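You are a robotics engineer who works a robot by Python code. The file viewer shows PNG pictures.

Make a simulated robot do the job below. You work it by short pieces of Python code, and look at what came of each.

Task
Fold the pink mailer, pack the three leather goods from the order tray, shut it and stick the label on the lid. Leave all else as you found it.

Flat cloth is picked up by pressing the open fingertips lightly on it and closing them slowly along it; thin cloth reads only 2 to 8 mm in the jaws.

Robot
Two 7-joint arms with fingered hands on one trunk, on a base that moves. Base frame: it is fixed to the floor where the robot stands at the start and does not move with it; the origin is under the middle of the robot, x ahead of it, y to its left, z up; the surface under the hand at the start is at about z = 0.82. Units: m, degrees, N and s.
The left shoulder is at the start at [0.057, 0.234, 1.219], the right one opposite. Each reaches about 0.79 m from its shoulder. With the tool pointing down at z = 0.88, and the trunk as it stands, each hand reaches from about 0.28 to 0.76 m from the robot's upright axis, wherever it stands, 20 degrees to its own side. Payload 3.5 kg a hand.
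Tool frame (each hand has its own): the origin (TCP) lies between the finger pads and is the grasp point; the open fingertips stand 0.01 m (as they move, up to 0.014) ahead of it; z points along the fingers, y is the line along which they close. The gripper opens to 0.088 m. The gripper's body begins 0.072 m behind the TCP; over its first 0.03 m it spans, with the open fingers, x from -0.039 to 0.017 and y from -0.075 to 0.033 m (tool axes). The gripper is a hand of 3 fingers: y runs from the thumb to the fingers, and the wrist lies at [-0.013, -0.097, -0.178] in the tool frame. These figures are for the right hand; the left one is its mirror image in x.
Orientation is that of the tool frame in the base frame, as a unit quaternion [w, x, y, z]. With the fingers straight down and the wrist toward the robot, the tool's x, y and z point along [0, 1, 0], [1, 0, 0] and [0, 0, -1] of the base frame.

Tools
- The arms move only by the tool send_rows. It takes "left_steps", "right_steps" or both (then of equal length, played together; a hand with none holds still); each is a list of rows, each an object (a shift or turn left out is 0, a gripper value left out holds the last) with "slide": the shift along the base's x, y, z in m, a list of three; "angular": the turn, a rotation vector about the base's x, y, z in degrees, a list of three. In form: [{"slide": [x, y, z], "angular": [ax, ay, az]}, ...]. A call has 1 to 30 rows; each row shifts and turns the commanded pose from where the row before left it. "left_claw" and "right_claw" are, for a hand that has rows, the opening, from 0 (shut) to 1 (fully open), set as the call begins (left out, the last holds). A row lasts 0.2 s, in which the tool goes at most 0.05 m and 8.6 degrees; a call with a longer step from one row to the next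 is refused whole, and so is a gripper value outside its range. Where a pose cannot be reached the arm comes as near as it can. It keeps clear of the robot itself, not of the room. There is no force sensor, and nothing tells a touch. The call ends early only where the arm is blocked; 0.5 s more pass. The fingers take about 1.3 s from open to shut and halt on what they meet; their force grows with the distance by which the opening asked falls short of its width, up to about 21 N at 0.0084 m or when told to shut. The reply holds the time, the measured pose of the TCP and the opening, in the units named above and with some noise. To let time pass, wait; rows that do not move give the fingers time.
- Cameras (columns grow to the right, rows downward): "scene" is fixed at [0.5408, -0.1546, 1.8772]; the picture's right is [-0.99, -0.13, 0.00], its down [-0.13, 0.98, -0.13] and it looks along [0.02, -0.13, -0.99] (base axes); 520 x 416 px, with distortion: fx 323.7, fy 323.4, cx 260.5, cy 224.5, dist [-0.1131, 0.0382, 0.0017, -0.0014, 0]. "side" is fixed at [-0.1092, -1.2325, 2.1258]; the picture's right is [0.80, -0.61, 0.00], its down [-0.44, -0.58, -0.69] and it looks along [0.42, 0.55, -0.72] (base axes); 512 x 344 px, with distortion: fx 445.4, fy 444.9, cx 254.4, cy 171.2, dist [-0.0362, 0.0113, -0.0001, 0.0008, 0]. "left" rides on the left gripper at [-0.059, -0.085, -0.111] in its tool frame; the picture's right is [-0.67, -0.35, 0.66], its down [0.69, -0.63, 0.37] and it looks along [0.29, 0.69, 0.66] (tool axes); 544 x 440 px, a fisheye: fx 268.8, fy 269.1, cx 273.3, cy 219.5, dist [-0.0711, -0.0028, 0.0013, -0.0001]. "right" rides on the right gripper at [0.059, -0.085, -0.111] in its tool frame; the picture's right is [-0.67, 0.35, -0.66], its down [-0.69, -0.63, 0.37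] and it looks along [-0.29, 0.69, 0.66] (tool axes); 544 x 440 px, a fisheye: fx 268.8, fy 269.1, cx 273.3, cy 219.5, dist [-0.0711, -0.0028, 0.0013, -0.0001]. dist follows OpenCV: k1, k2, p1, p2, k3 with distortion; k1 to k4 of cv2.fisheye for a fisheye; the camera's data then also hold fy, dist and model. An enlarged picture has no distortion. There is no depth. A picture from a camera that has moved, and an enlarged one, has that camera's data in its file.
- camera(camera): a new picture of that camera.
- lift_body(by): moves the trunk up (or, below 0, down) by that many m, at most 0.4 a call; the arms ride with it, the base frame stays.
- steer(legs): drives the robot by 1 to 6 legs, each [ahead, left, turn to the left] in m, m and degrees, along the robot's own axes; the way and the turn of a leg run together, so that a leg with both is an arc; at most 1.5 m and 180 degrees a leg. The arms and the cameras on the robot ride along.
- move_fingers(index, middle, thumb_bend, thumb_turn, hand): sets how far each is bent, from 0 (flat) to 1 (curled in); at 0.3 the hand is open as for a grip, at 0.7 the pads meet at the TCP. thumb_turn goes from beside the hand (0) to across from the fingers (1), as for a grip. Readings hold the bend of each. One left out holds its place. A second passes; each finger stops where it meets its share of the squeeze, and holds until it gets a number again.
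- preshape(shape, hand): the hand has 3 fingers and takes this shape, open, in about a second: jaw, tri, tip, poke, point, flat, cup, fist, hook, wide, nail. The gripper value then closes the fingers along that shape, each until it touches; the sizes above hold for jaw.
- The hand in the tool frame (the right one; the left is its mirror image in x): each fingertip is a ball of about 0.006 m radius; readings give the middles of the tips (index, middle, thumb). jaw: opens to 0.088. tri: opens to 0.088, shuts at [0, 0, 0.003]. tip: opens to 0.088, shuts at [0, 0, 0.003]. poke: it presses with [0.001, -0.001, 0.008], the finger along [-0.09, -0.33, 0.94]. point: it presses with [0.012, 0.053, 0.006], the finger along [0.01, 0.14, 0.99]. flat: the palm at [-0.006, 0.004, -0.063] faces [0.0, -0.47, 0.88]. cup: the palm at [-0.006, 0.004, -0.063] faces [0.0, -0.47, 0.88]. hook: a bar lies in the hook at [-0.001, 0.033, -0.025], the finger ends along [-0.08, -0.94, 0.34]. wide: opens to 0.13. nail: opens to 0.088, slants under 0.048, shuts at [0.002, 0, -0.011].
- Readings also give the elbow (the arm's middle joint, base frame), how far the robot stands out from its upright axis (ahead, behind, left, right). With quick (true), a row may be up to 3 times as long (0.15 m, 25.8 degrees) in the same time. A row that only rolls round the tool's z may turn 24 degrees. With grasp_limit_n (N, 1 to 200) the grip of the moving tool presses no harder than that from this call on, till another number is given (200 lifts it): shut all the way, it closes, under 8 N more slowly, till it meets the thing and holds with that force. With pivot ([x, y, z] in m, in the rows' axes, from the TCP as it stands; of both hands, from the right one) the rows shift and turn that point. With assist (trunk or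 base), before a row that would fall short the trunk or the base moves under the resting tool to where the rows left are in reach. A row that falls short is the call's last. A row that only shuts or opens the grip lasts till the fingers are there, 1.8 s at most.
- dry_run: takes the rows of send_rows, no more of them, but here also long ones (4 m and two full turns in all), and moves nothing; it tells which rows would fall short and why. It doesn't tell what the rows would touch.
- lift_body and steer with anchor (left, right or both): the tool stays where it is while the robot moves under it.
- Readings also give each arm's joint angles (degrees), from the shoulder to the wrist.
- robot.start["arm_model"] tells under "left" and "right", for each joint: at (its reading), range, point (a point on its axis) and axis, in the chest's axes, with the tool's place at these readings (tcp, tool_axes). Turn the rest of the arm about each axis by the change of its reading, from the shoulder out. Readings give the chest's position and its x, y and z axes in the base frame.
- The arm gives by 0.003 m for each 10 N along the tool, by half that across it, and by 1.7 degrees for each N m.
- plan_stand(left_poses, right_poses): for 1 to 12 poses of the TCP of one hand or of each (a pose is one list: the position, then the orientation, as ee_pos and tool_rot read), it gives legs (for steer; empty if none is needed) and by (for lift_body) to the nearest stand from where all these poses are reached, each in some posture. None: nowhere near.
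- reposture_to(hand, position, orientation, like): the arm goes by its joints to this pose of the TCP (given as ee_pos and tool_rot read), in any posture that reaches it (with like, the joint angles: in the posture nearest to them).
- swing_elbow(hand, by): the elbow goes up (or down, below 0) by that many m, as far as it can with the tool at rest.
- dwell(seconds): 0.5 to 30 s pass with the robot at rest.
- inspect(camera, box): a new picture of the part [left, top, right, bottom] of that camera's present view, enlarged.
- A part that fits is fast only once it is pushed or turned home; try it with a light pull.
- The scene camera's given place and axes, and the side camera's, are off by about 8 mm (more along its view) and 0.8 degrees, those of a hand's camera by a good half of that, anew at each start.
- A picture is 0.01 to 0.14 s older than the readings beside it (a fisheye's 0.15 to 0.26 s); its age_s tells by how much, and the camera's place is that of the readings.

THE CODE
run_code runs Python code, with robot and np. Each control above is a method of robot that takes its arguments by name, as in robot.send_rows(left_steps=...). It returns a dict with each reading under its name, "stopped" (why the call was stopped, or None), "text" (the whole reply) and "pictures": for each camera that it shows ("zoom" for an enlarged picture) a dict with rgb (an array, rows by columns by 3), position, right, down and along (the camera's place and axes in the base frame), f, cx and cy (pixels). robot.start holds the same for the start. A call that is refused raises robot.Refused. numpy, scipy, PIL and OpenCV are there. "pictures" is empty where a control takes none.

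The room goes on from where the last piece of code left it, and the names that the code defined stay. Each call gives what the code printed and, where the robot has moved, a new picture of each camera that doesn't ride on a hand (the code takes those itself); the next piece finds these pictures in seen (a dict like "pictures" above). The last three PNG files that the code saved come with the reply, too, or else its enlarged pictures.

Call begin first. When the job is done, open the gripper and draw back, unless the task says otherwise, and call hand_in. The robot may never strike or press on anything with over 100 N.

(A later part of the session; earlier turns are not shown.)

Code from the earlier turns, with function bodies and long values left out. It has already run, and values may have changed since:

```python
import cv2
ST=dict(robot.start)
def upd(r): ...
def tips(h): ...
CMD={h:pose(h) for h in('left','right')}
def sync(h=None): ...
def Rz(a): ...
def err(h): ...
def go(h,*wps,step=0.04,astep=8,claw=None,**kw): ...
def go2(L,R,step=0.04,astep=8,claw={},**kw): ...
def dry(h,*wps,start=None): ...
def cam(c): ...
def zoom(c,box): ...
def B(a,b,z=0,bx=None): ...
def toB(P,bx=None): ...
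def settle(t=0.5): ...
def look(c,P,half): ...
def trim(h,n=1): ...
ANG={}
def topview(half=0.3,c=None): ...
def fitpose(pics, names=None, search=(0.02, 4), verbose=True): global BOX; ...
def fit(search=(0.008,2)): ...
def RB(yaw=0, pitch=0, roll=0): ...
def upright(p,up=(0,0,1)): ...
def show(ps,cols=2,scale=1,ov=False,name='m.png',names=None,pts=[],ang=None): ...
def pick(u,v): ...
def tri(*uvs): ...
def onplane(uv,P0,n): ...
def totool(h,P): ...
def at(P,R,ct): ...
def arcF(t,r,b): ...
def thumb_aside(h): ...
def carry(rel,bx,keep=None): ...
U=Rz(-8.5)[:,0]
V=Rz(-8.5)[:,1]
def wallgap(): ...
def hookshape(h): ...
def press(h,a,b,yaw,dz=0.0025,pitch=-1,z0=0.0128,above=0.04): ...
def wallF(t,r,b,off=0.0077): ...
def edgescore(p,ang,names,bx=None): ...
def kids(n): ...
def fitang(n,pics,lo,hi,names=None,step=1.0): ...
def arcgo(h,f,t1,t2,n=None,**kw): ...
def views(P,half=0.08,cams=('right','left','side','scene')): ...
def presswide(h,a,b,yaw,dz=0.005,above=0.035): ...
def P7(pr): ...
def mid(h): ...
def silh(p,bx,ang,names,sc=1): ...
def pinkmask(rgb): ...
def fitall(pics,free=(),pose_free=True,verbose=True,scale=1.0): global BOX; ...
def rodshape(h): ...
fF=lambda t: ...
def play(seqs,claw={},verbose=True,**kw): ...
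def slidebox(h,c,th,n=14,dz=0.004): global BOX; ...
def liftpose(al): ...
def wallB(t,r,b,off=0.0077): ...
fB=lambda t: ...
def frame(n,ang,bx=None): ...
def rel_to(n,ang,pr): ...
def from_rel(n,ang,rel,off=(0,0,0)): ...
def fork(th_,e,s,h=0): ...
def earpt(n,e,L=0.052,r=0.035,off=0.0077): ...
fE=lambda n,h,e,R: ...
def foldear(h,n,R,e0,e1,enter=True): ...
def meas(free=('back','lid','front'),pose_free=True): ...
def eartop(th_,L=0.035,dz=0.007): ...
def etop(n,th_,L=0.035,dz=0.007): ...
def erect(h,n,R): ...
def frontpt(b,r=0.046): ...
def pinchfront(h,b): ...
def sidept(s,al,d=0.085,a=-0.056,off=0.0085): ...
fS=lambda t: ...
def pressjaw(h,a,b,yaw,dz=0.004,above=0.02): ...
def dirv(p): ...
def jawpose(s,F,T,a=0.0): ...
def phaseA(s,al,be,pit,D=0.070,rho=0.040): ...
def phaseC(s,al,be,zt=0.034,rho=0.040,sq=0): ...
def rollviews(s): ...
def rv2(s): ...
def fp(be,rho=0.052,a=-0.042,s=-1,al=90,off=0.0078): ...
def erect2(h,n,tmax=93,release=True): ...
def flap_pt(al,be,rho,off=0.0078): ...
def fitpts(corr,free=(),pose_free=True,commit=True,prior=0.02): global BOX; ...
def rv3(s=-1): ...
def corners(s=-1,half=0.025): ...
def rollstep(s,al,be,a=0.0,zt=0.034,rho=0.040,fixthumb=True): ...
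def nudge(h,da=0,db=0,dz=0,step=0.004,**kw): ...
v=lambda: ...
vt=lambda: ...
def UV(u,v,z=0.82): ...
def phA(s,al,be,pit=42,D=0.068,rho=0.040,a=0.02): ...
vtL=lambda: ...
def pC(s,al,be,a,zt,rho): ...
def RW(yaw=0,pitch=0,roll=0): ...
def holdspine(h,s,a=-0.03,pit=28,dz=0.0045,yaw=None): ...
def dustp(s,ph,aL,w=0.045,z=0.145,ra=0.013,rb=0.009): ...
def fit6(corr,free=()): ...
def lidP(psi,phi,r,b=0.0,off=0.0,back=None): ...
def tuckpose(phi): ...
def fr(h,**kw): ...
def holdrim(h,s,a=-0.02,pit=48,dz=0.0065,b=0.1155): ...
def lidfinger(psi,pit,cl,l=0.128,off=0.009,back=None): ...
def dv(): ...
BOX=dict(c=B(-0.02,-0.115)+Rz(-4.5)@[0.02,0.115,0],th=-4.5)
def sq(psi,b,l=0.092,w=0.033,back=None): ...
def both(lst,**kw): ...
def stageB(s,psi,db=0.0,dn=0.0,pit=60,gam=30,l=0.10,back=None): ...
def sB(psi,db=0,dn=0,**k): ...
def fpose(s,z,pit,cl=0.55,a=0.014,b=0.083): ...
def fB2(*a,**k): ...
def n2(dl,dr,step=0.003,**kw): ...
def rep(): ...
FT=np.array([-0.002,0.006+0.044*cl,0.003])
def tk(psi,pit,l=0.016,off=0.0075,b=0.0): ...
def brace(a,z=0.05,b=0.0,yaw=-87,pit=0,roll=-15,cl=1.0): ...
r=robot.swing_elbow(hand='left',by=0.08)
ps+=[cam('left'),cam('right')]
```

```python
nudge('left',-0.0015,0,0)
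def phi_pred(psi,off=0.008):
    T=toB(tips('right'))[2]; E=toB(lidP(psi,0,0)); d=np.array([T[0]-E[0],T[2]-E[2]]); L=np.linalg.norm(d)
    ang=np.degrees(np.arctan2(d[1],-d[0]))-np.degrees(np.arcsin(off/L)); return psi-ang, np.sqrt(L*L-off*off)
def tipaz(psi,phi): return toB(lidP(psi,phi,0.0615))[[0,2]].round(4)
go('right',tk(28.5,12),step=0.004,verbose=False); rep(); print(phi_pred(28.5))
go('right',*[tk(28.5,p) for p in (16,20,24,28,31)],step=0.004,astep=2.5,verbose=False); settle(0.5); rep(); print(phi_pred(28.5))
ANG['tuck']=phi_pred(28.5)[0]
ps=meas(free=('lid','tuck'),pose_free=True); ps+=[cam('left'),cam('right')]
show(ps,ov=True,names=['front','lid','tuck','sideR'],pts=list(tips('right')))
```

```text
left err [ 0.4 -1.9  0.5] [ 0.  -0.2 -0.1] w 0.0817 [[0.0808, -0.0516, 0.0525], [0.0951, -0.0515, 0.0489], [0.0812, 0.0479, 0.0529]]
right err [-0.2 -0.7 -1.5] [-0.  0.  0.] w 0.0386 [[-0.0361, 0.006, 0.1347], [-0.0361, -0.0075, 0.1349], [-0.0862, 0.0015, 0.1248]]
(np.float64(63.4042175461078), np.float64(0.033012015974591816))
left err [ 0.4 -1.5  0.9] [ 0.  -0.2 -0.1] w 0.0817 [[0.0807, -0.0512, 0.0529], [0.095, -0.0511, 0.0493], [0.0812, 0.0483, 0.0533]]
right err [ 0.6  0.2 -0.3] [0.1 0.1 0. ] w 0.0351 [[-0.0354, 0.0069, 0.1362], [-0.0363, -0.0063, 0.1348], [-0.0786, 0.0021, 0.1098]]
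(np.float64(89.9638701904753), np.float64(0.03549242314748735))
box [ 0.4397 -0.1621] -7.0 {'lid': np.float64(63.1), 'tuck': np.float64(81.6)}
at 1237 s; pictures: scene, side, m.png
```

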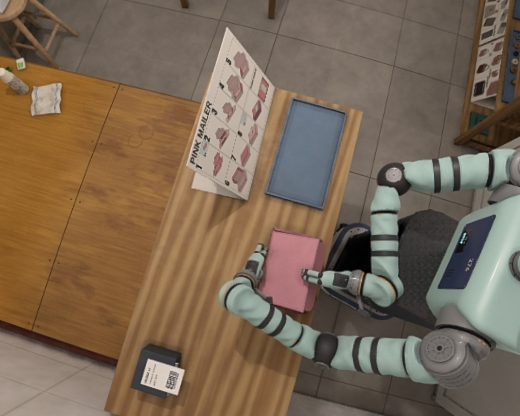

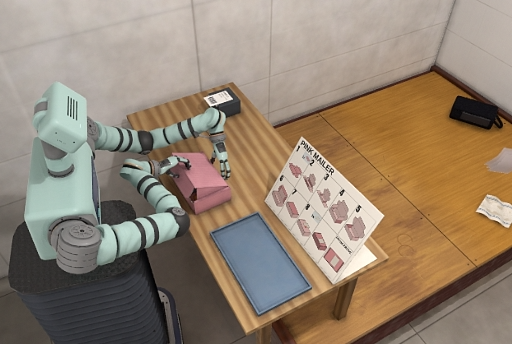

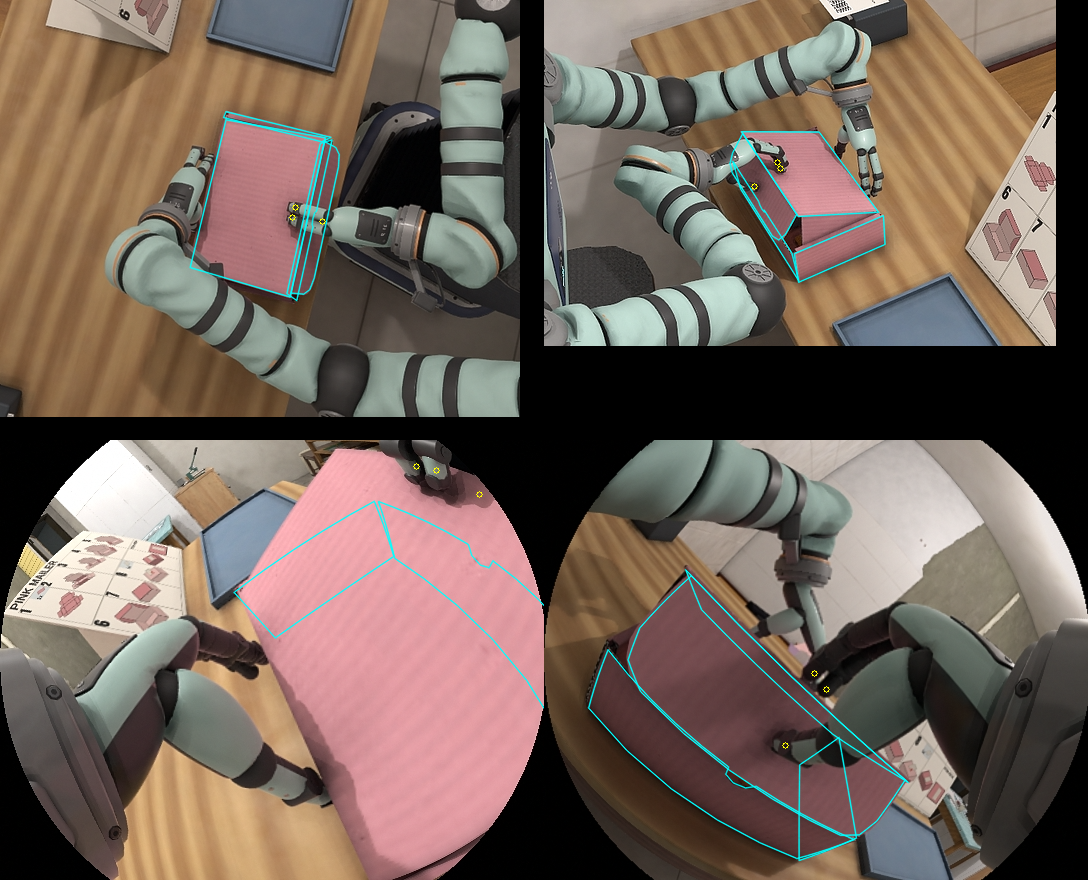

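```python
print(phi_pred(25.9), phi_pred(25.9,0.007))
TT=np.array([0,-0.0245,0.002])
def tq(psi,phi,pit,r=0.033,off=0.0075): return at(lidP(psi,phi,r,0.002,off),RB(0,pit),TT)
def fgap(P,psi):
    f=P[0]+P[1]@FT; E=lidP(psi,0,0); n=lidP(psi,0,0,0,1.0)-E; s=E-lidP(psi,0,1.0); return round(float((f-E)@s),4),round(float((f-E)@n),4)
print('now',fgap(CMD['right'],25.9), toB(CMD['right'][0]+CMD['right'][1]@TT), toB(lidP(25.9,82,0.033,0.002,0.0075)))
for ps_,ph,pt in [(27,86,32),(28.5,91,34),(30,96,36),(30,100,39)]: print(fgap(tq(ps_,ph,pt),ps_),tipaz(ps_,ph))
go('right',tq(27,86,31),tq(28.5,91,33),tq(30,96,35),step=0.002,astep=1.5,verbose=False); settle(0.5); rep()
ANG['tuck']=93; ANG['lid']=180-91-29
ps=meas(free=('lid','tuck'),pose_free=True); ps=[look('scene',B(-0.05,0,0.08),0.15),look('side',B(-0.05,-0.06,0.08),0.1),cam('left'),cam('right')]
show(ps,ov=True,names=['front','lid','tuck'],pts=list(tips('right')))
```

```text
(np.float64(81.57924254931217), np.float64(0.03150258934725187)) (np.float64(79.76745046088965), np.float64(0.03173977214129911))
now (0.0134, 0.0119) [-0.08285023  0.00241048  0.11176501] [-0.08223587  0.002       0.10811874]
(0.0163, 0.0091) [-0.088   0.0811]
(0.0166, 0.0099) [-0.083   0.0826]
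(0.0168, 0.0107) [-0.0778  0.0843]
(0.0168, 0.0116) [-0.0738  0.0827]
left err [ 1.  -1.4  1. ] [ 0.  -0.2 -0.2] w 0.0773 [[0.0782, -0.0489, 0.0529], [0.0922, -0.0503, 0.0495], [0.0781, 0.047, 0.0534]]
right err [-0.9  0.6  0.3] [ 0.2 -0.1  0.2] w 0.0358 [[-0.0324, 0.0073, 0.1415], [-0.0331, -0.0059, 0.14], [-0.074, 0.0029, 0.1118]]
box [ 0.4415 -0.162 ] -6.9 {'lid': np.float64(60.5), 'tuck': np.float64(94.1)}
at 1245 s; pictures: scene, side, m.png
```

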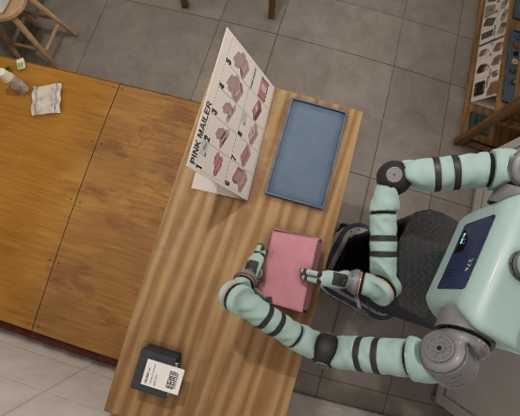

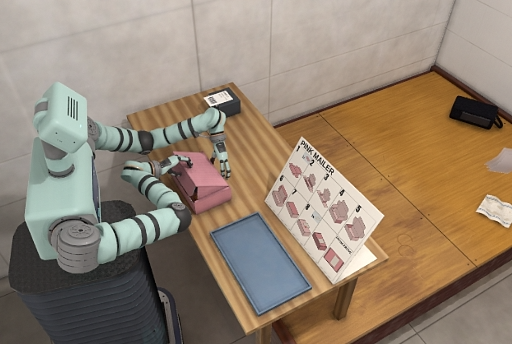

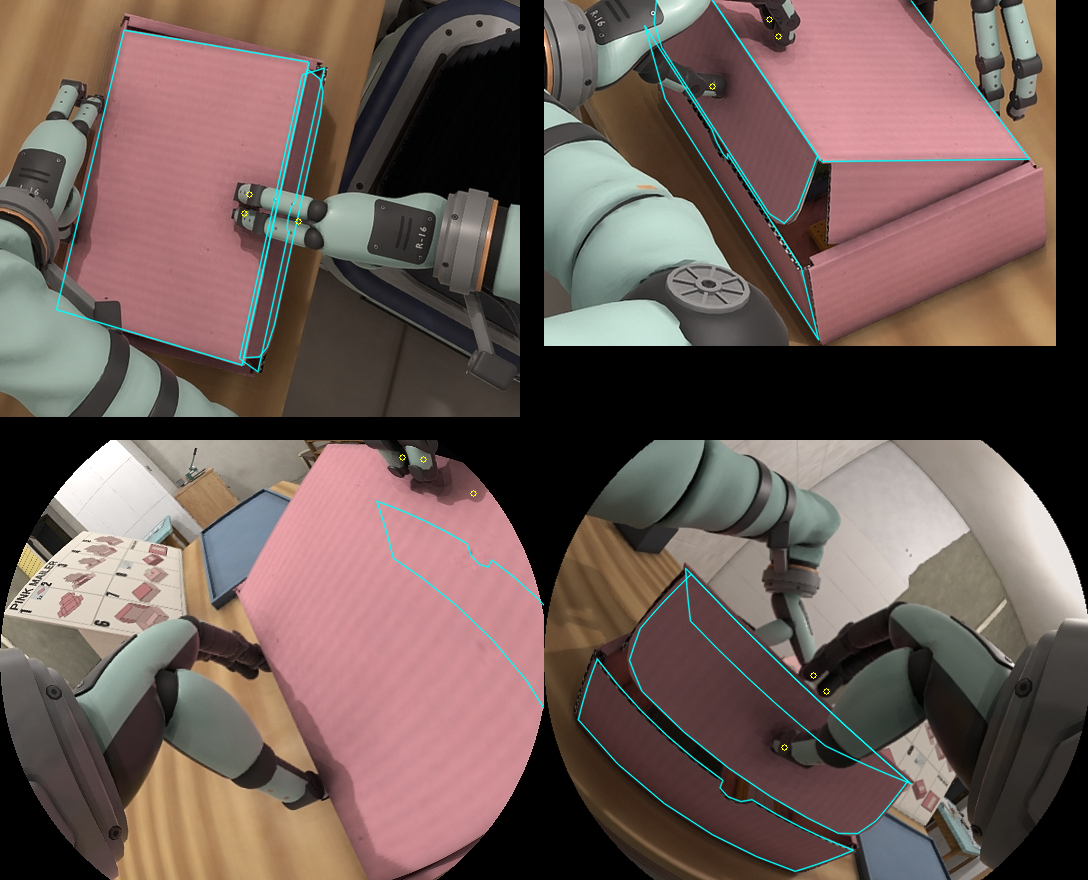

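```python
print(phi_pred(28.5)); print('now',fgap(CMD['right'],28.5), toB(CMD['right'][0]+CMD['right'][1]@TT), toB(lidP(28.5,94,0.033,0.002,0.0075)))
go('right',tq(29,99,37,r=0.032),tq(28,104,40,r=0.032),step=0.002,astep=1.5,verbose=False); settle(0.5); rep()
ANG['tuck']=102; ANG['lid']=180-91-27
ps=meas(free=('lid','tuck'),pose_free=True); psi=180-91-ANG['lid']; print(psi,tipaz(psi,ANG['tuck']))
ps=[look('scene',B(-0.05,0,0.08),0.15),look('side',B(-0.05,-0.06,0.08),0.1),cam('left'),cam('right')]
show(ps,ov=True,names=['front','lid','tuck'],pts=list(tips('right')))
```

```text
(np.float64(92.6225060589754), np.float64(0.03204393152714229))
now (0.0163, 0.0128) [-0.07482656  0.00169273  0.11339332] [-0.07510738  0.002       0.11025929]
left err [ 1.8 -1.8  0.6] [-0.1 -0.2 -0.1] w 0.0743 [[0.0766, -0.0432, 0.0506], [0.0913, -0.0512, 0.0491], [0.0766, 0.0441, 0.054]]
right err [-0.8 -0.9  0.2] [0.2 0.5 0.1] w 0.0369 [[-0.0319, 0.0058, 0.1381], [-0.0326, -0.0074, 0.1365], [-0.072, 0.0, 0.1074]]
box [ 0.4415 -0.1625] -6.6 {'lid': np.float64(61.9), 'tuck': np.float64(110.1)}
27.09122617535619 [-0.0637  0.073 ]
at 1253 s; pictures: scene, side, m.png
```

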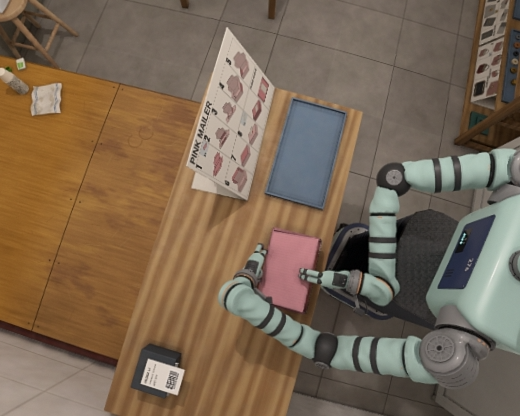

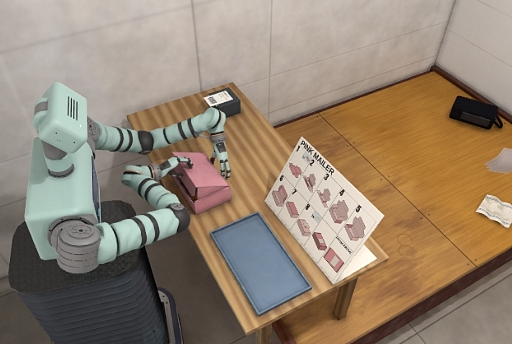

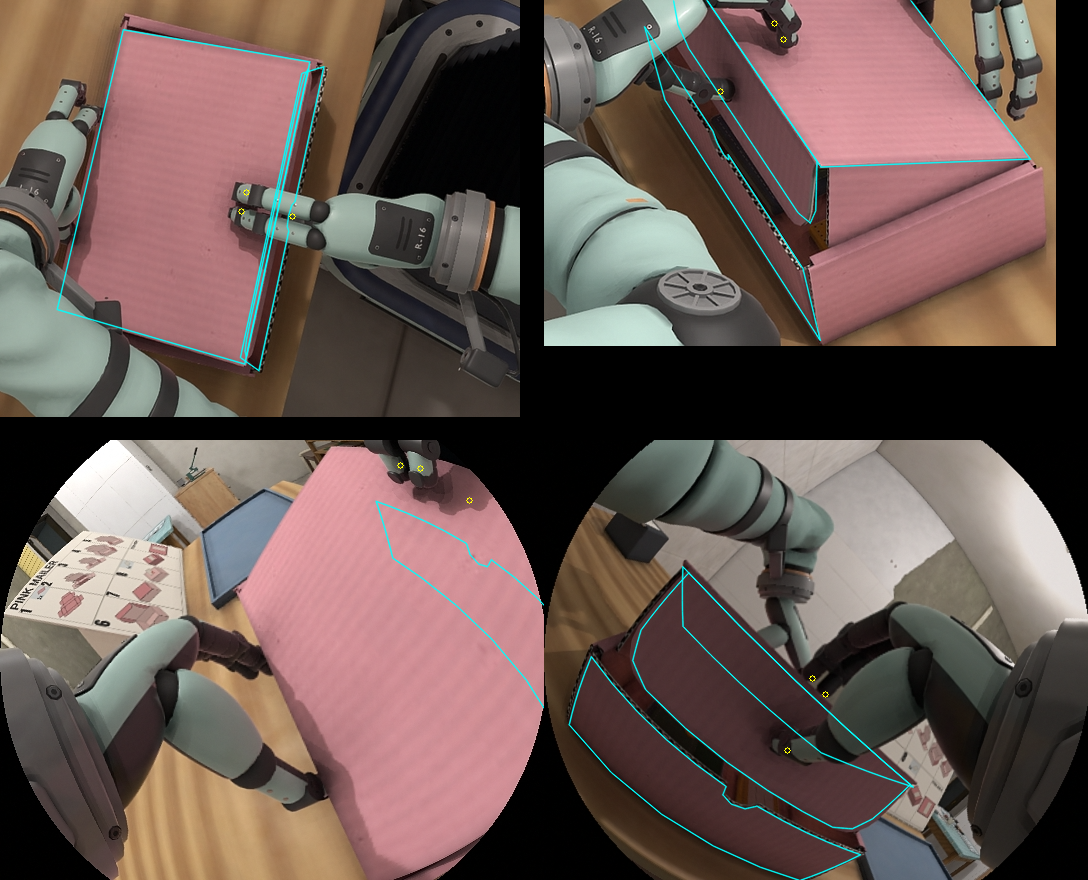

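```python
go('right',tq(26,100,40,r=0.032),tq(23,97,41,r=0.032),tq(19,95,43,r=0.032),step=0.002,astep=1.5,verbose=False); settle(0.5); rep()
ANG['tuck']=100; ANG['lid']=180-91-19
ps=meas(free=('lid',),pose_free=True); psi=180-91-ANG['lid']; print(psi,tipaz(psi,ANG['tuck']))
ps=[look('scene',B(-0.05,0,0.08),0.15),look('side',B(-0.05,-0.06,0.08),0.1),cam('left'),cam('right')]
show(ps,ov=False)
```

```text
left err [ 1.5 -1.7  0.5] [ 0.  -0.2 -0.2] w 0.0728 [[0.0757, -0.04, 0.0515], [0.0906, -0.051, 0.049], [0.0765, 0.0445, 0.054]]
right err [ 0.4 -1.4  0.5] [ 0.1  0.2 -0. ] w 0.0381 [[-0.0415, 0.0053, 0.1196], [-0.0434, -0.0084, 0.1191], [-0.0803, 0.0009, 0.086]]
box [ 0.4406 -0.1627] -6.7 {'lid': np.float64(68.8)}
20.21759590752029 [-0.0741  0.0576]
at 1262 s; pictures: scene, side, m.png
```

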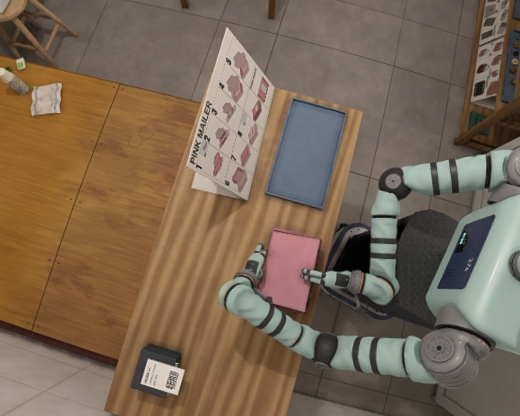

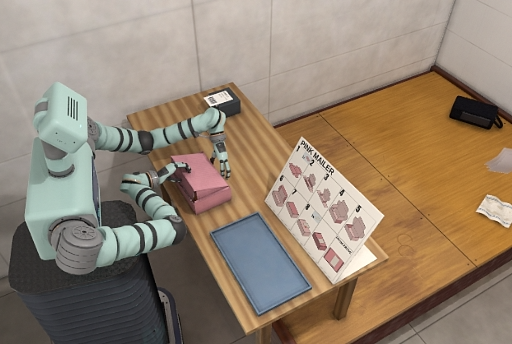

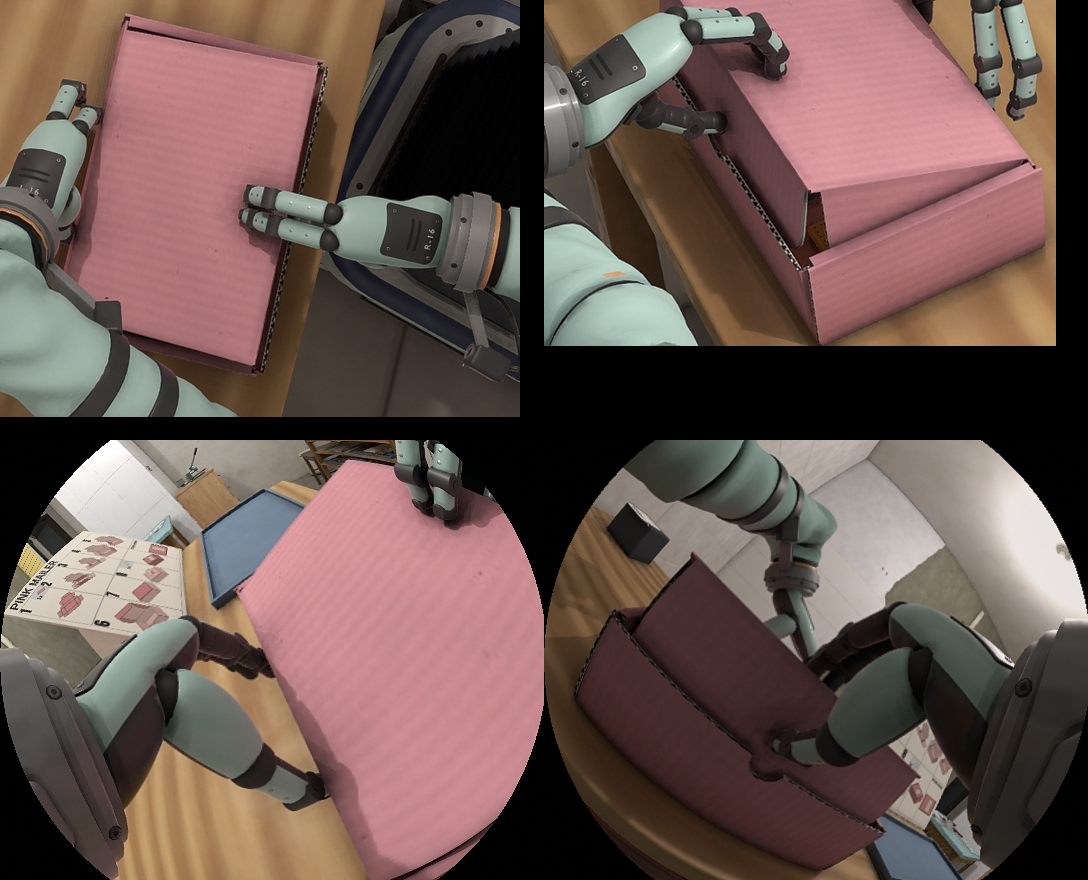

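```python
go('right',tq(17,94,43,r=0.032),step=0.002,astep=1.5,verbose=False)
Pf=CMD['right'][0]+CMD['right'][1]@FT; print(toB(Pf),fgap(CMD['right'],18))
go('right',*[at(Pf+[0,0,-0.001*k/5],RB(0,p),FT) for k,p in enumerate((39,34,28,22,16,12))],step=0.004,astep=3,verbose=False); settle(0.5); rep()
p1=look('side',B(-0.05,-0.06,0.08),0.1); p2=cam('right')
print(fgap(CMD['right'],17))
go('right',*[tk(p,q,l=0.018,off=0.009) for p,q in ((15,10),(12,8),(9,6))],step=0.002,astep=2,verbose=False); settle(0.5); rep()
ps=[p1,p2,look('side',B(-0.05,-0.06,0.08),0.1),cam('right')]
show(ps,ov=False)
```

```text
[-4.38360074e-02 -2.26879258e-17  1.13563910e-01] (0.02, 0.0073)
left err [ 1.3 -1.8  0.4] [ 0.  -0.2 -0.1] w 0.0825 [[0.0768, -0.0494, 0.0525], [0.0914, -0.0506, 0.0488], [0.0781, 0.0491, 0.0526]]
right err [ 0.7 -1.9 -0. ] [-0.2  0.1  0. ] w 0.0362 [[-0.0421, 0.0048, 0.1126], [-0.0435, -0.0092, 0.1118], [-0.0917, -0.0001, 0.1025]]
(0.0204, 0.0085)
left err [ 1.2 -1.8  0.5] [ 0.  -0.2 -0.1] w 0.0825 [[0.0767, -0.0494, 0.0526], [0.0914, -0.0506, 0.0489], [0.078, 0.0491, 0.0527]]
right err [-1.7  0.5 -0.1] [-0.1  0.1  0.1] w 0.0365 [[-0.0519, 0.0073, 0.0966], [-0.0531, -0.0063, 0.0971], [-0.1022, 0.0024, 0.0917]]
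at 1272 s; pictures: scene, side, m.png
```

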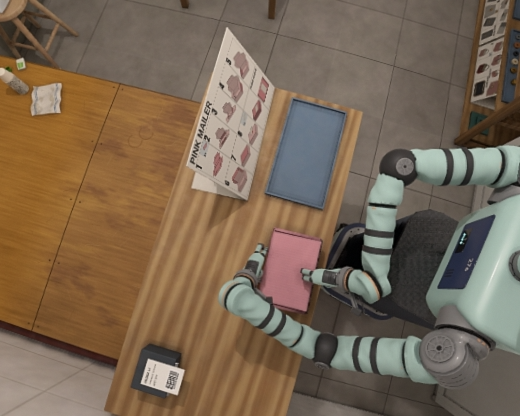

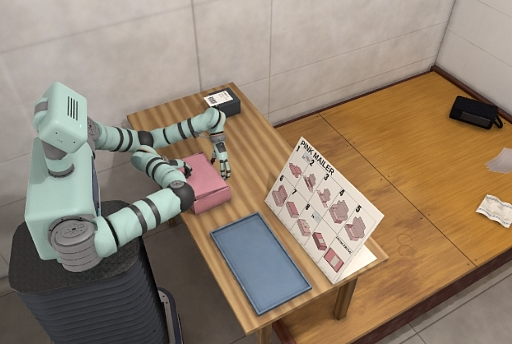

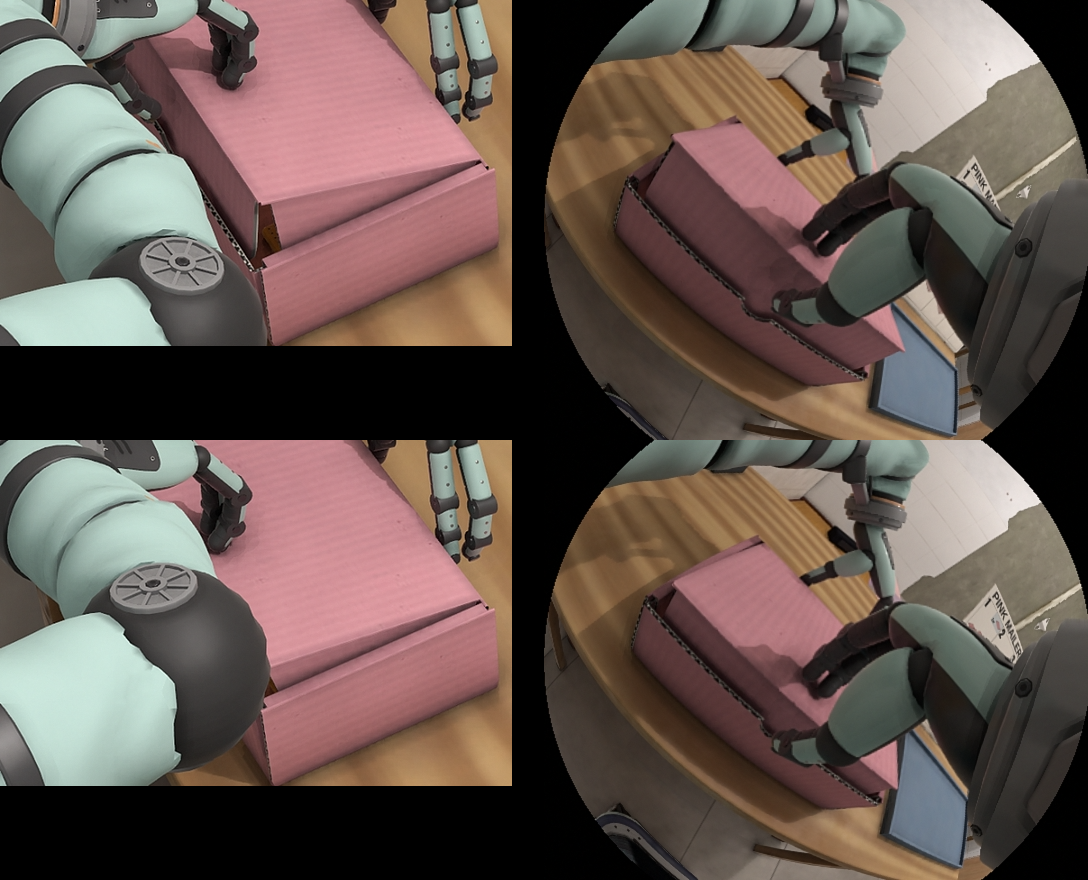

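```python
for z in (0.091,0.086,0.082,0.079,0.077):
    go('right',at(B(-0.053,0,z),RB(0,6),FT),step=0.002,verbose=False); settle(0.5)
    print(z,(Rz(-BOX['th'])@err('right')[0]).round(1),ST['right_gripper_width'],toB(tips('right')).round(4).tolist())
    if toB(tips('right'))[:2,2].mean()-z>0.004: break
ps=[look('scene',B(-0.0,0,0.07),0.15),look('side',B(-0.03,-0.06,0.06),0.12),cam('left'),cam('right')]
show(ps,ov=False)
```

```text
0.091 [-1.3  0.2  0.8] 0.0371 [[-0.0533, 0.0069, 0.0917], [-0.0543, -0.0069, 0.092], [-0.1036, 0.002, 0.0868]]
0.086 [ 0.1 -0.1 -0.9] 0.0365 [[-0.0519, 0.0066, 0.085], [-0.0535, -0.0074, 0.0853], [-0.1023, 0.0018, 0.0801]]
0.082 [-0.  -0.2  0.4] 0.0367 [[-0.052, 0.0065, 0.0823], [-0.0528, -0.0083, 0.0818], [-0.1024, 0.0017, 0.0774]]
0.079 [-0.3 -0.5 -1.8] 0.0374 [[-0.0539, 0.0058, 0.0769], [-0.053, -0.0068, 0.0777], [-0.1026, 0.0013, 0.0722]]
0.077 [ 0.  -0.4 -1.2] 0.0372 [[-0.0537, 0.0059, 0.0755], [-0.0527, -0.0086, 0.0756], [-0.1023, 0.0015, 0.0708]]
at 1278 s; pictures: scene, side, m.png
```

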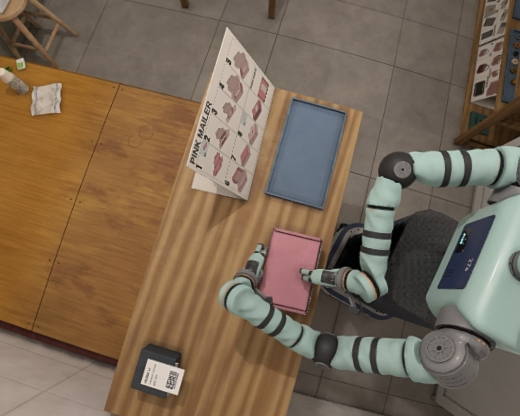

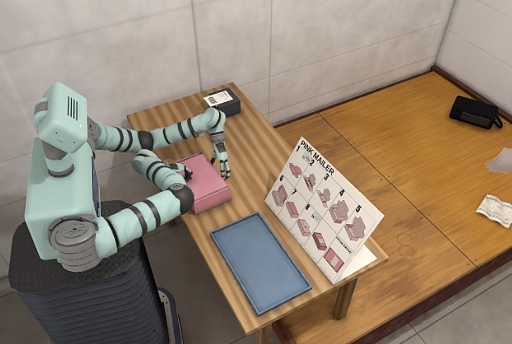

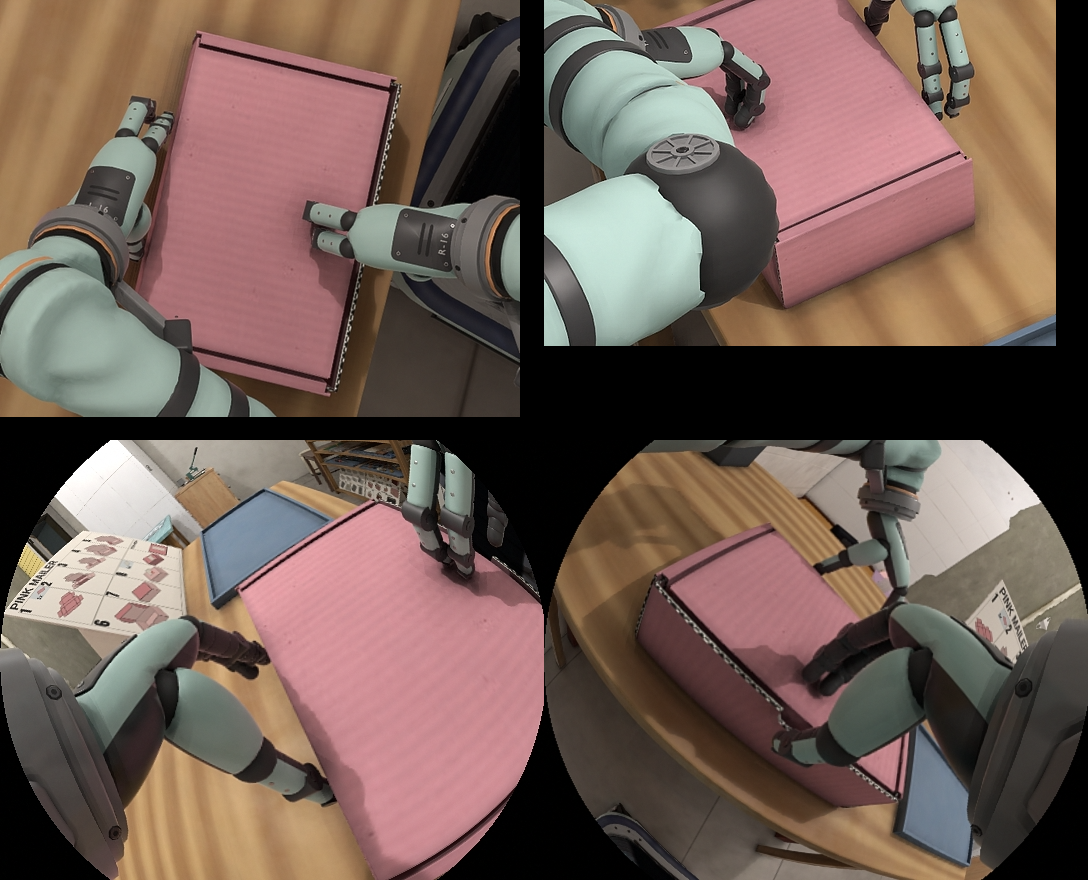

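```python
for z in (0.075,0.0735,0.072):
    go('right',at(B(-0.053,0,z),RB(0,6),FT),step=0.001,verbose=False); settle(0.5)
    print(z,(Rz(-BOX['th'])@err('right')[0]).round(1),ST['right_gripper_width'],toB(tips('right')).round(4).tolist())
    if toB(tips('right'))[:2,2].mean()-z>0.002: break
p1=cam('right'); p0=look('side',B(-0.03,-0.06,0.06),0.12)
go('right',at(B(-0.053,0,0.09),RB(0,6),FT),step=0.002,verbose=False); settle(1.0)
ps=[p0,p1,look('side',B(-0.03,-0.06,0.06),0.12),cam('right')]
show(ps,ov=False)
```

```text
0.075 [ 0.3 -1.   1.9] 0.0371 [[-0.0534, 0.0054, 0.0766], [-0.0525, -0.0091, 0.0767], [-0.1021, 0.0009, 0.0719]]
0.0735 [-0.1 -0.2 -0. ] 0.037 [[-0.0522, 0.0076, 0.0727], [-0.054, -0.0071, 0.0741], [-0.1025, 0.0016, 0.0685]]
0.072 [-0.  -0.3  1.5] 0.037 [[-0.0521, 0.0076, 0.0729], [-0.0539, -0.0071, 0.0742], [-0.1023, 0.0014, 0.0684]]
at 1285 s; pictures: scene, side, m.png
```

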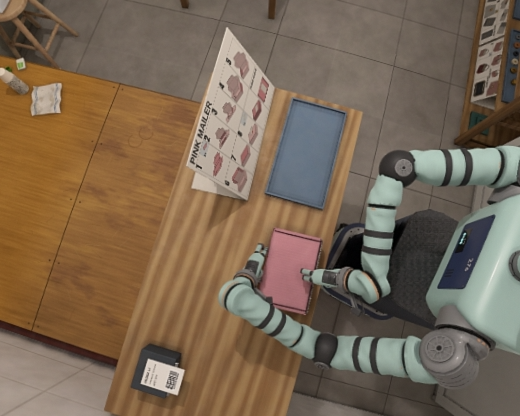

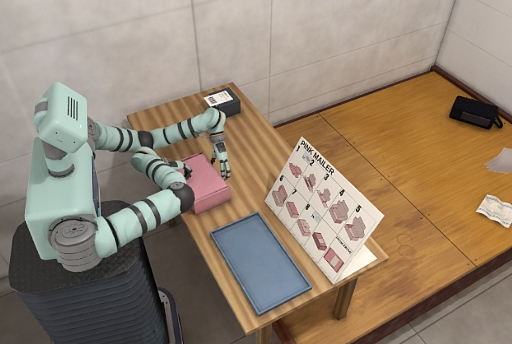

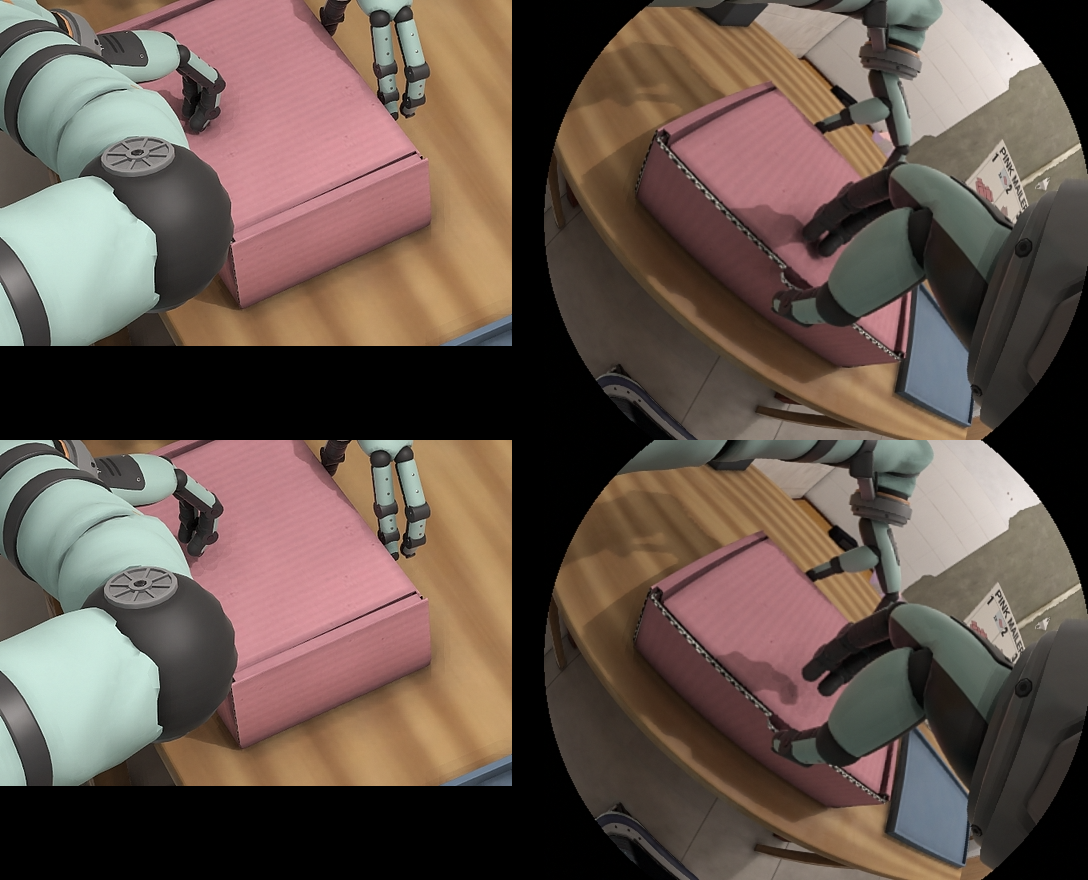

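```python
nudge('left',0.015,0,0,step=0.005); nudge('left',0.005,0,0.10,step=0.025)
nudge('right',-0.01,0,0.08,step=0.02)
go2([(B(0.0,0.22,0.24),RB(-60,20))],[(B(-0.05,-0.22,0.22),RB(30,15))],verbose=False); settle(1.0)
print(ST['left_elbow'],ST['right_elbow'],wallgap())
ANG['tuck']=88; ANG['lid']=90; 
ps=meas(free=('lid','front','back'),pose_free=True)
ps=[look('scene',B(0,0,0.07),0.14),look('side',B(0,0,0.04),0.13),look('scene',[0.77,0.2,0.9],0.1),look('side',[0.77,0.2,0.9],0.1)]
show(ps,ov=False)
```

```text
[0.2089, 0.2052, 0.9961] [0.1057, -0.6929, 1.2198] 0.246
box [ 0.4384 -0.1612] -6.3 {'lid': np.float64(94.3), 'front': np.float64(87.7), 'back': np.float64(91.5)}
at 1292 s; pictures: scene, side, m.png
```

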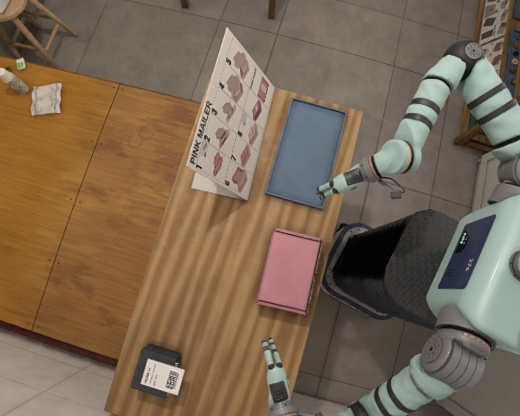

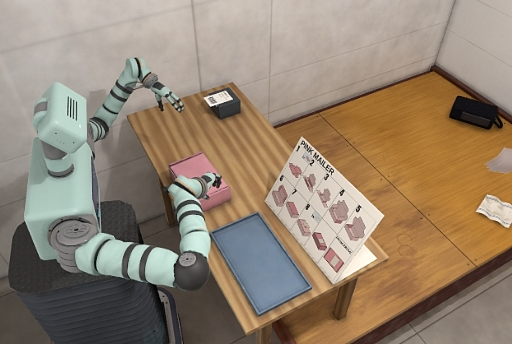

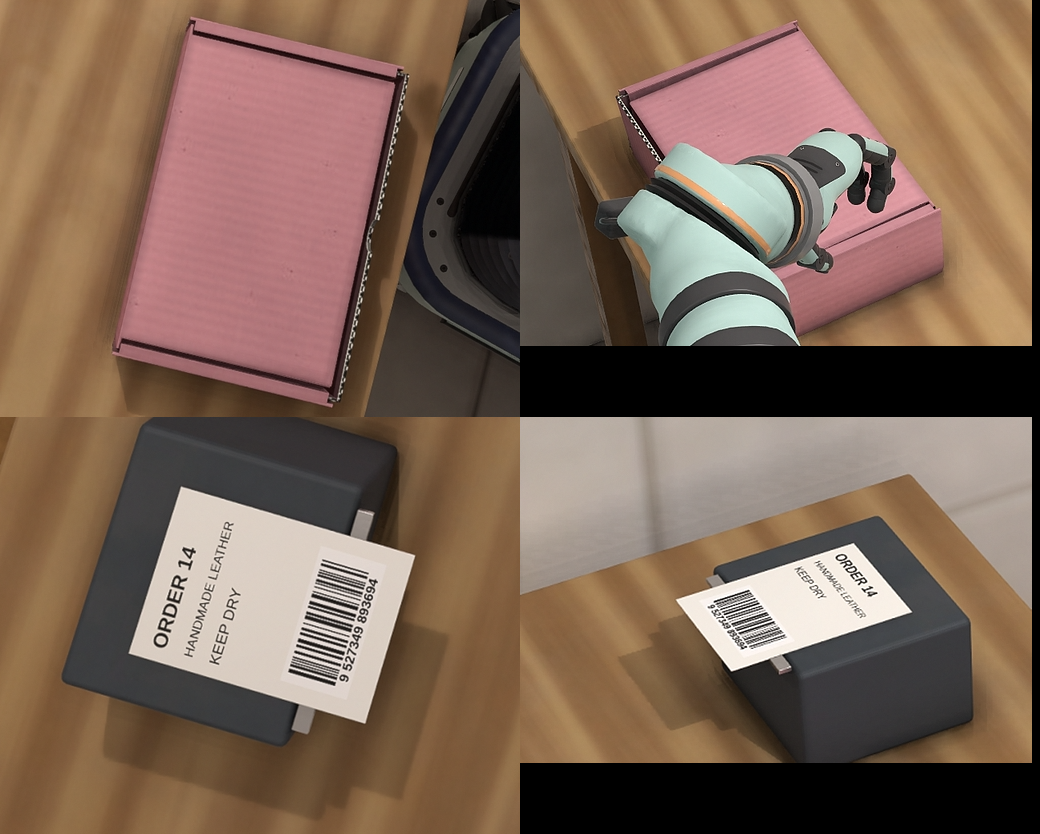

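```python
LC=np.array([tri((181,487),(912,611)),tri((129,654),(854,544)),tri((365,722),(676,599)),tri((415,555),(732,671))])
print(LC)
```

```text
Traceback (most recent call last):
  File "code228", line 2, in <module>
    LC=np.array([tri((181,487),(912,611)),tri((129,654),(854,544)),tri((365,722),(676,599)),tri((415,555),(732,671))])
ValueError: setting an array element with a sequence. The requested array has an inhomogeneous shape after 2 dimensions. The detected shape was (4, 2) + inhomogeneous part.
at 1292 s; pictures: none, as the robot has not moved
```

```python
T=[tri((181,487),(912,611)),tri((129,654),(854,544)),tri((365,722),(676,599)),tri((415,555),(732,671))]
LC=np.array([t[0] for t in T]); print(LC.round(4),[round(t[1],4) for t in T])
print([np.linalg.norm(LC[i]-LC[(i+1)%4]).round(4) for i in range(4)])
d=(LC[0]+LC[1]-LC[2]-LC[3])/2; print('dir',d,np.degrees(np.arctan2(d[1],d[0])))
for t in [tri((374,513),(781,674)),tri((307,735),(705,577)),tri((359,510),(791,669))]: print(t)
p=zoom('side',[300,215,365,285]); q=zoom('scene',[225,70,285,200])
show([upright(p),q],scale=1)
```

```text
[[0.8215 0.146  0.8952]
 [0.8334 0.2214 0.8935]
 [0.7209 0.2375 0.895 ]
 [0.7097 0.1635 0.8939]] [np.float64(0.0002), np.float64(0.0004), np.float64(0.0), np.float64(0.0003)]
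[np.float64(0.0763), np.float64(0.1137), np.float64(0.0749), np.float64(0.1131)]
dir [ 1.12152160e-01 -1.68073051e-02 -1.04538823e-04] -8.523011711666232
(array([0.73218455, 0.14833416, 0.89056241]), np.float64(0.0004642140230432413))
(array([0.746497  , 0.24653068, 0.89387564]), np.float64(5.5528602117260505e-05))
(array([0.73892969, 0.14773211, 0.89131567]), np.float64(0.0001986793163636182))
at 1292 s; pictures: m.png
```

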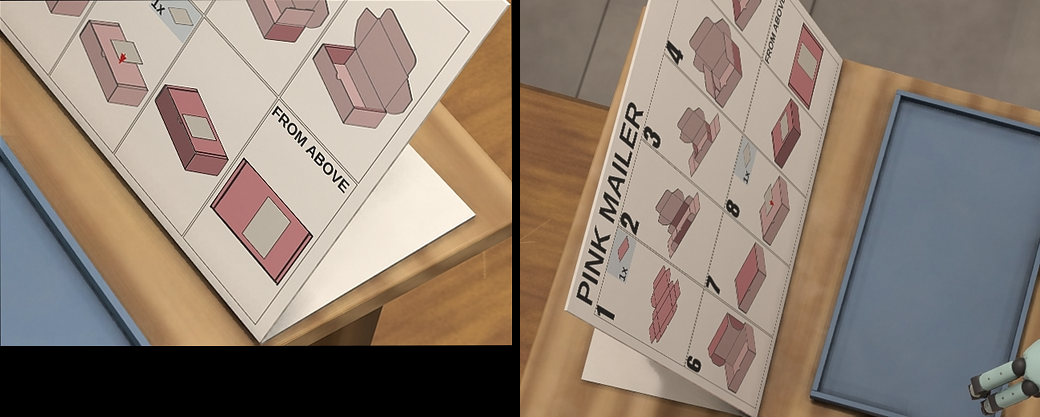

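```python
p=zoom('side',[315,237,350,280]); q=zoom('scene',[250,73,280,104])
print(p['rgb'].shape,q['rgb'].shape)
show([p,q],scale=1.5)
```

```text
(346, 512, 3) (417, 520, 3)
at 1292 s; pictures: m.png
```

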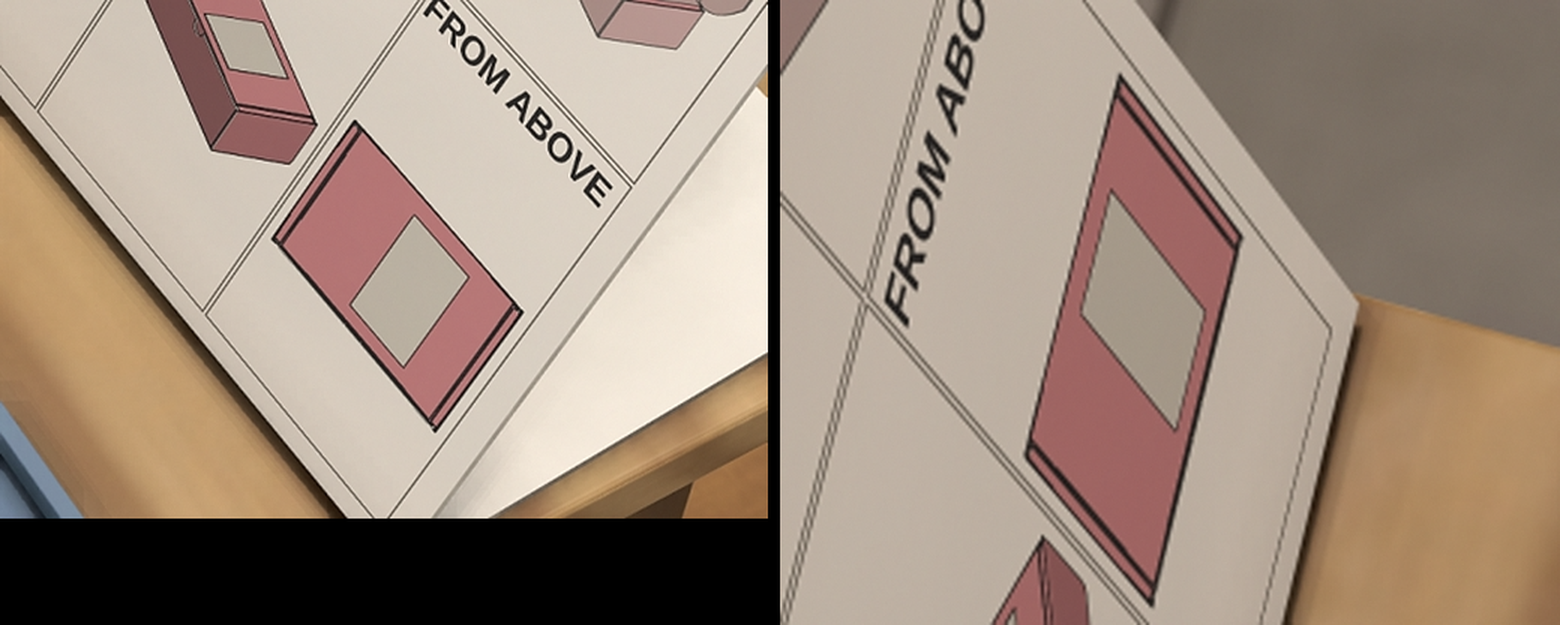

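```python
src=np.float32([[355,121],[523,312],[435,431],[272,239]]); dst=np.float32([[0.076,0.1165],[0.076,-0.1165],[-0.076,-0.1165],[-0.076,0.1165]])
H_=cv2.getPerspectiveTransform(src,dst); print(cv2.perspectiveTransform(np.float32([[[415,214],[469,277],[403,368],[350,305]]]),H_).round(4))
print(ST['robot x, y, heading'],ST['chest position'],ST['trunk travel left (down, up)'])
Ln=(LC[2]+LC[3])/2; print(Ln, Ln@U, Ln@V)
```

```text
[[[ 0.0587  0.0179]
  [ 0.0578 -0.0576]
  [-0.0584 -0.0579]
  [-0.0578  0.0176]]]
[-0.0398, -0.21, -22.2] [-0.0387, -0.2122, 1.1828] [-0.257, 0.197]
[0.71529979 0.20050665 0.89446636] 0.6778060728708034 0.304032298271
at 1292 s; pictures: none, as the robot has not moved
```

```python
am=robot.start['arm_model']
for h in ('left','right'):
    m=am[h]; print(h,[ (j['range']) for j in m['joints']] if 'joints' in m else m)
def RU(yaw,th): return RW(yaw+180,-90+th)
print(RU(-8.5,0).round(2))
G=Ln+U*0.011
PL=[(G-U*0.06,RU(-8.5,0)),(G,RU(-8.5,0)),(G-U*0.03+[0,0,0.06],RU(-8.5,0))]
PB=[(B(-0.045,-0.02,0.10),RU(BOX['th'],18)),(B(-0.10,-0.02,0.11),RU(BOX['th'],18))]
for nm,P in (('pick',PL),('place',PB),('both',PL+PB)):
    for h in ('left','right'):
        print(nm,h,robot.plan_stand(**{h+'_poses':[P7(p) for p in P]})['text'].replace('\n',' '))
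PT=[(G-U*0.06,RW(-8.5,64)),(G,RW(-8.5,64))]
print(robot.plan_stand(left_poses=[P7(p) for p in PT])['text'])
```

```text
left {'at': [95.29, 47.64, -66.43, 106.48, 98.89, -107.59, 112.8], 'range': [[-66.0, 170.0], [-23.0, 147.0], [-147.0, 147.0], [2.0, 144.0], [-164.0, 164.0], [-164.0, 164.0], [-172.0, 172.0]], 'point': [[0.0369, 0.1729, 0.001], [0.0567, 0.2339, 0.0219], [0.1341, 0.2755, 0.0424], [0.3273, 0.347, 0.0959], [0.3695, 0.2629, 0.1144], [0.4015, 0.0725, 0.1371], [0.4383, 0.0725, 0.0962]], 'axis': [[0.0008, -0.9553, -0.2956], [-0.0946, -0.2943, 0.951], [-0.8578, -0.4606, -0.2279], [0.2887, -0.0651, -0.9552], [-0.1643, 0.9795, -0.1164], [-0.9278, 0.3356, -0.1632], [-0.6697, 0.0, 0.7426]], 'slides': [False, False, False, False, False, False, False], 'tcp': [0.5136, 0.0598, -0.0315], 'tool_axes': [[0.0, 1.0, 0.0001], [0.9961, 0.0, 0.088], [0.088, 0.0001, -0.9961]]}
right {'at': [16.75, -6.45, 5.83, 136.1, 48.15, -140.67, 48.36], 'range': [[-66.0, 170.0], [-23.0, 147.0], [-147.0, 147.0], [2.0, 144.0], [-164.0, 164.0], [-164.0, 164.0], [-172.0, 172.0]], 'point': [[0.0369, -0.1731, 0.001], [0.0426, -0.2402, 0.0018], [0.0667, -0.2291, -0.0845], [0.1507, -0.2034, -0.2783], [0.2196, -0.2104, -0.212], [0.3122, -0.2299, -0.0422], [0.349, -0.2299, -0.083]], 'axis': [[-0.0007, -0.9554, 0.2954], [-0.9569, -0.0851, -0.2777], [0.2664, 0.1238, -0.9559], [0.0179, -0.9922, -0.1235], [0.4763, -0.1002, 0.8736], [0.8156, -0.5753, 0.0619], [0.6697, 0.0001, -0.7426]], 'slides': [False, False, False, False, False, False, False], 'tcp': [0.4243, -0.2172, -0.2108], 'tool_axes': [[-0.0001, 1.0, 0.0001], [0.9961, 0.0001, 0.0879], [0.0879, 0.0001, -0.9961]]}
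[[-0.15 -0.    0.99]
 [-0.99  0.   -0.15]
 [ 0.   -1.   -0.  ]]
pick left legs: [] by: -0.2
pick right legs: [[0.0, 0.45, 0.0], [0.0, 0.0, 15.0]] by: -0.1
place left legs: [] by: 0.1
place right legs: [] by: -0.1
both left legs: [[0.0, 0.15, 0.0]] by: 0.0
both right legs: [[0.075, 0.45, 0.0], [0.0, 0.0, 60.0]] by: 0.0
legs: []
by: -0.2
at 1292 s; pictures: scene, side
```

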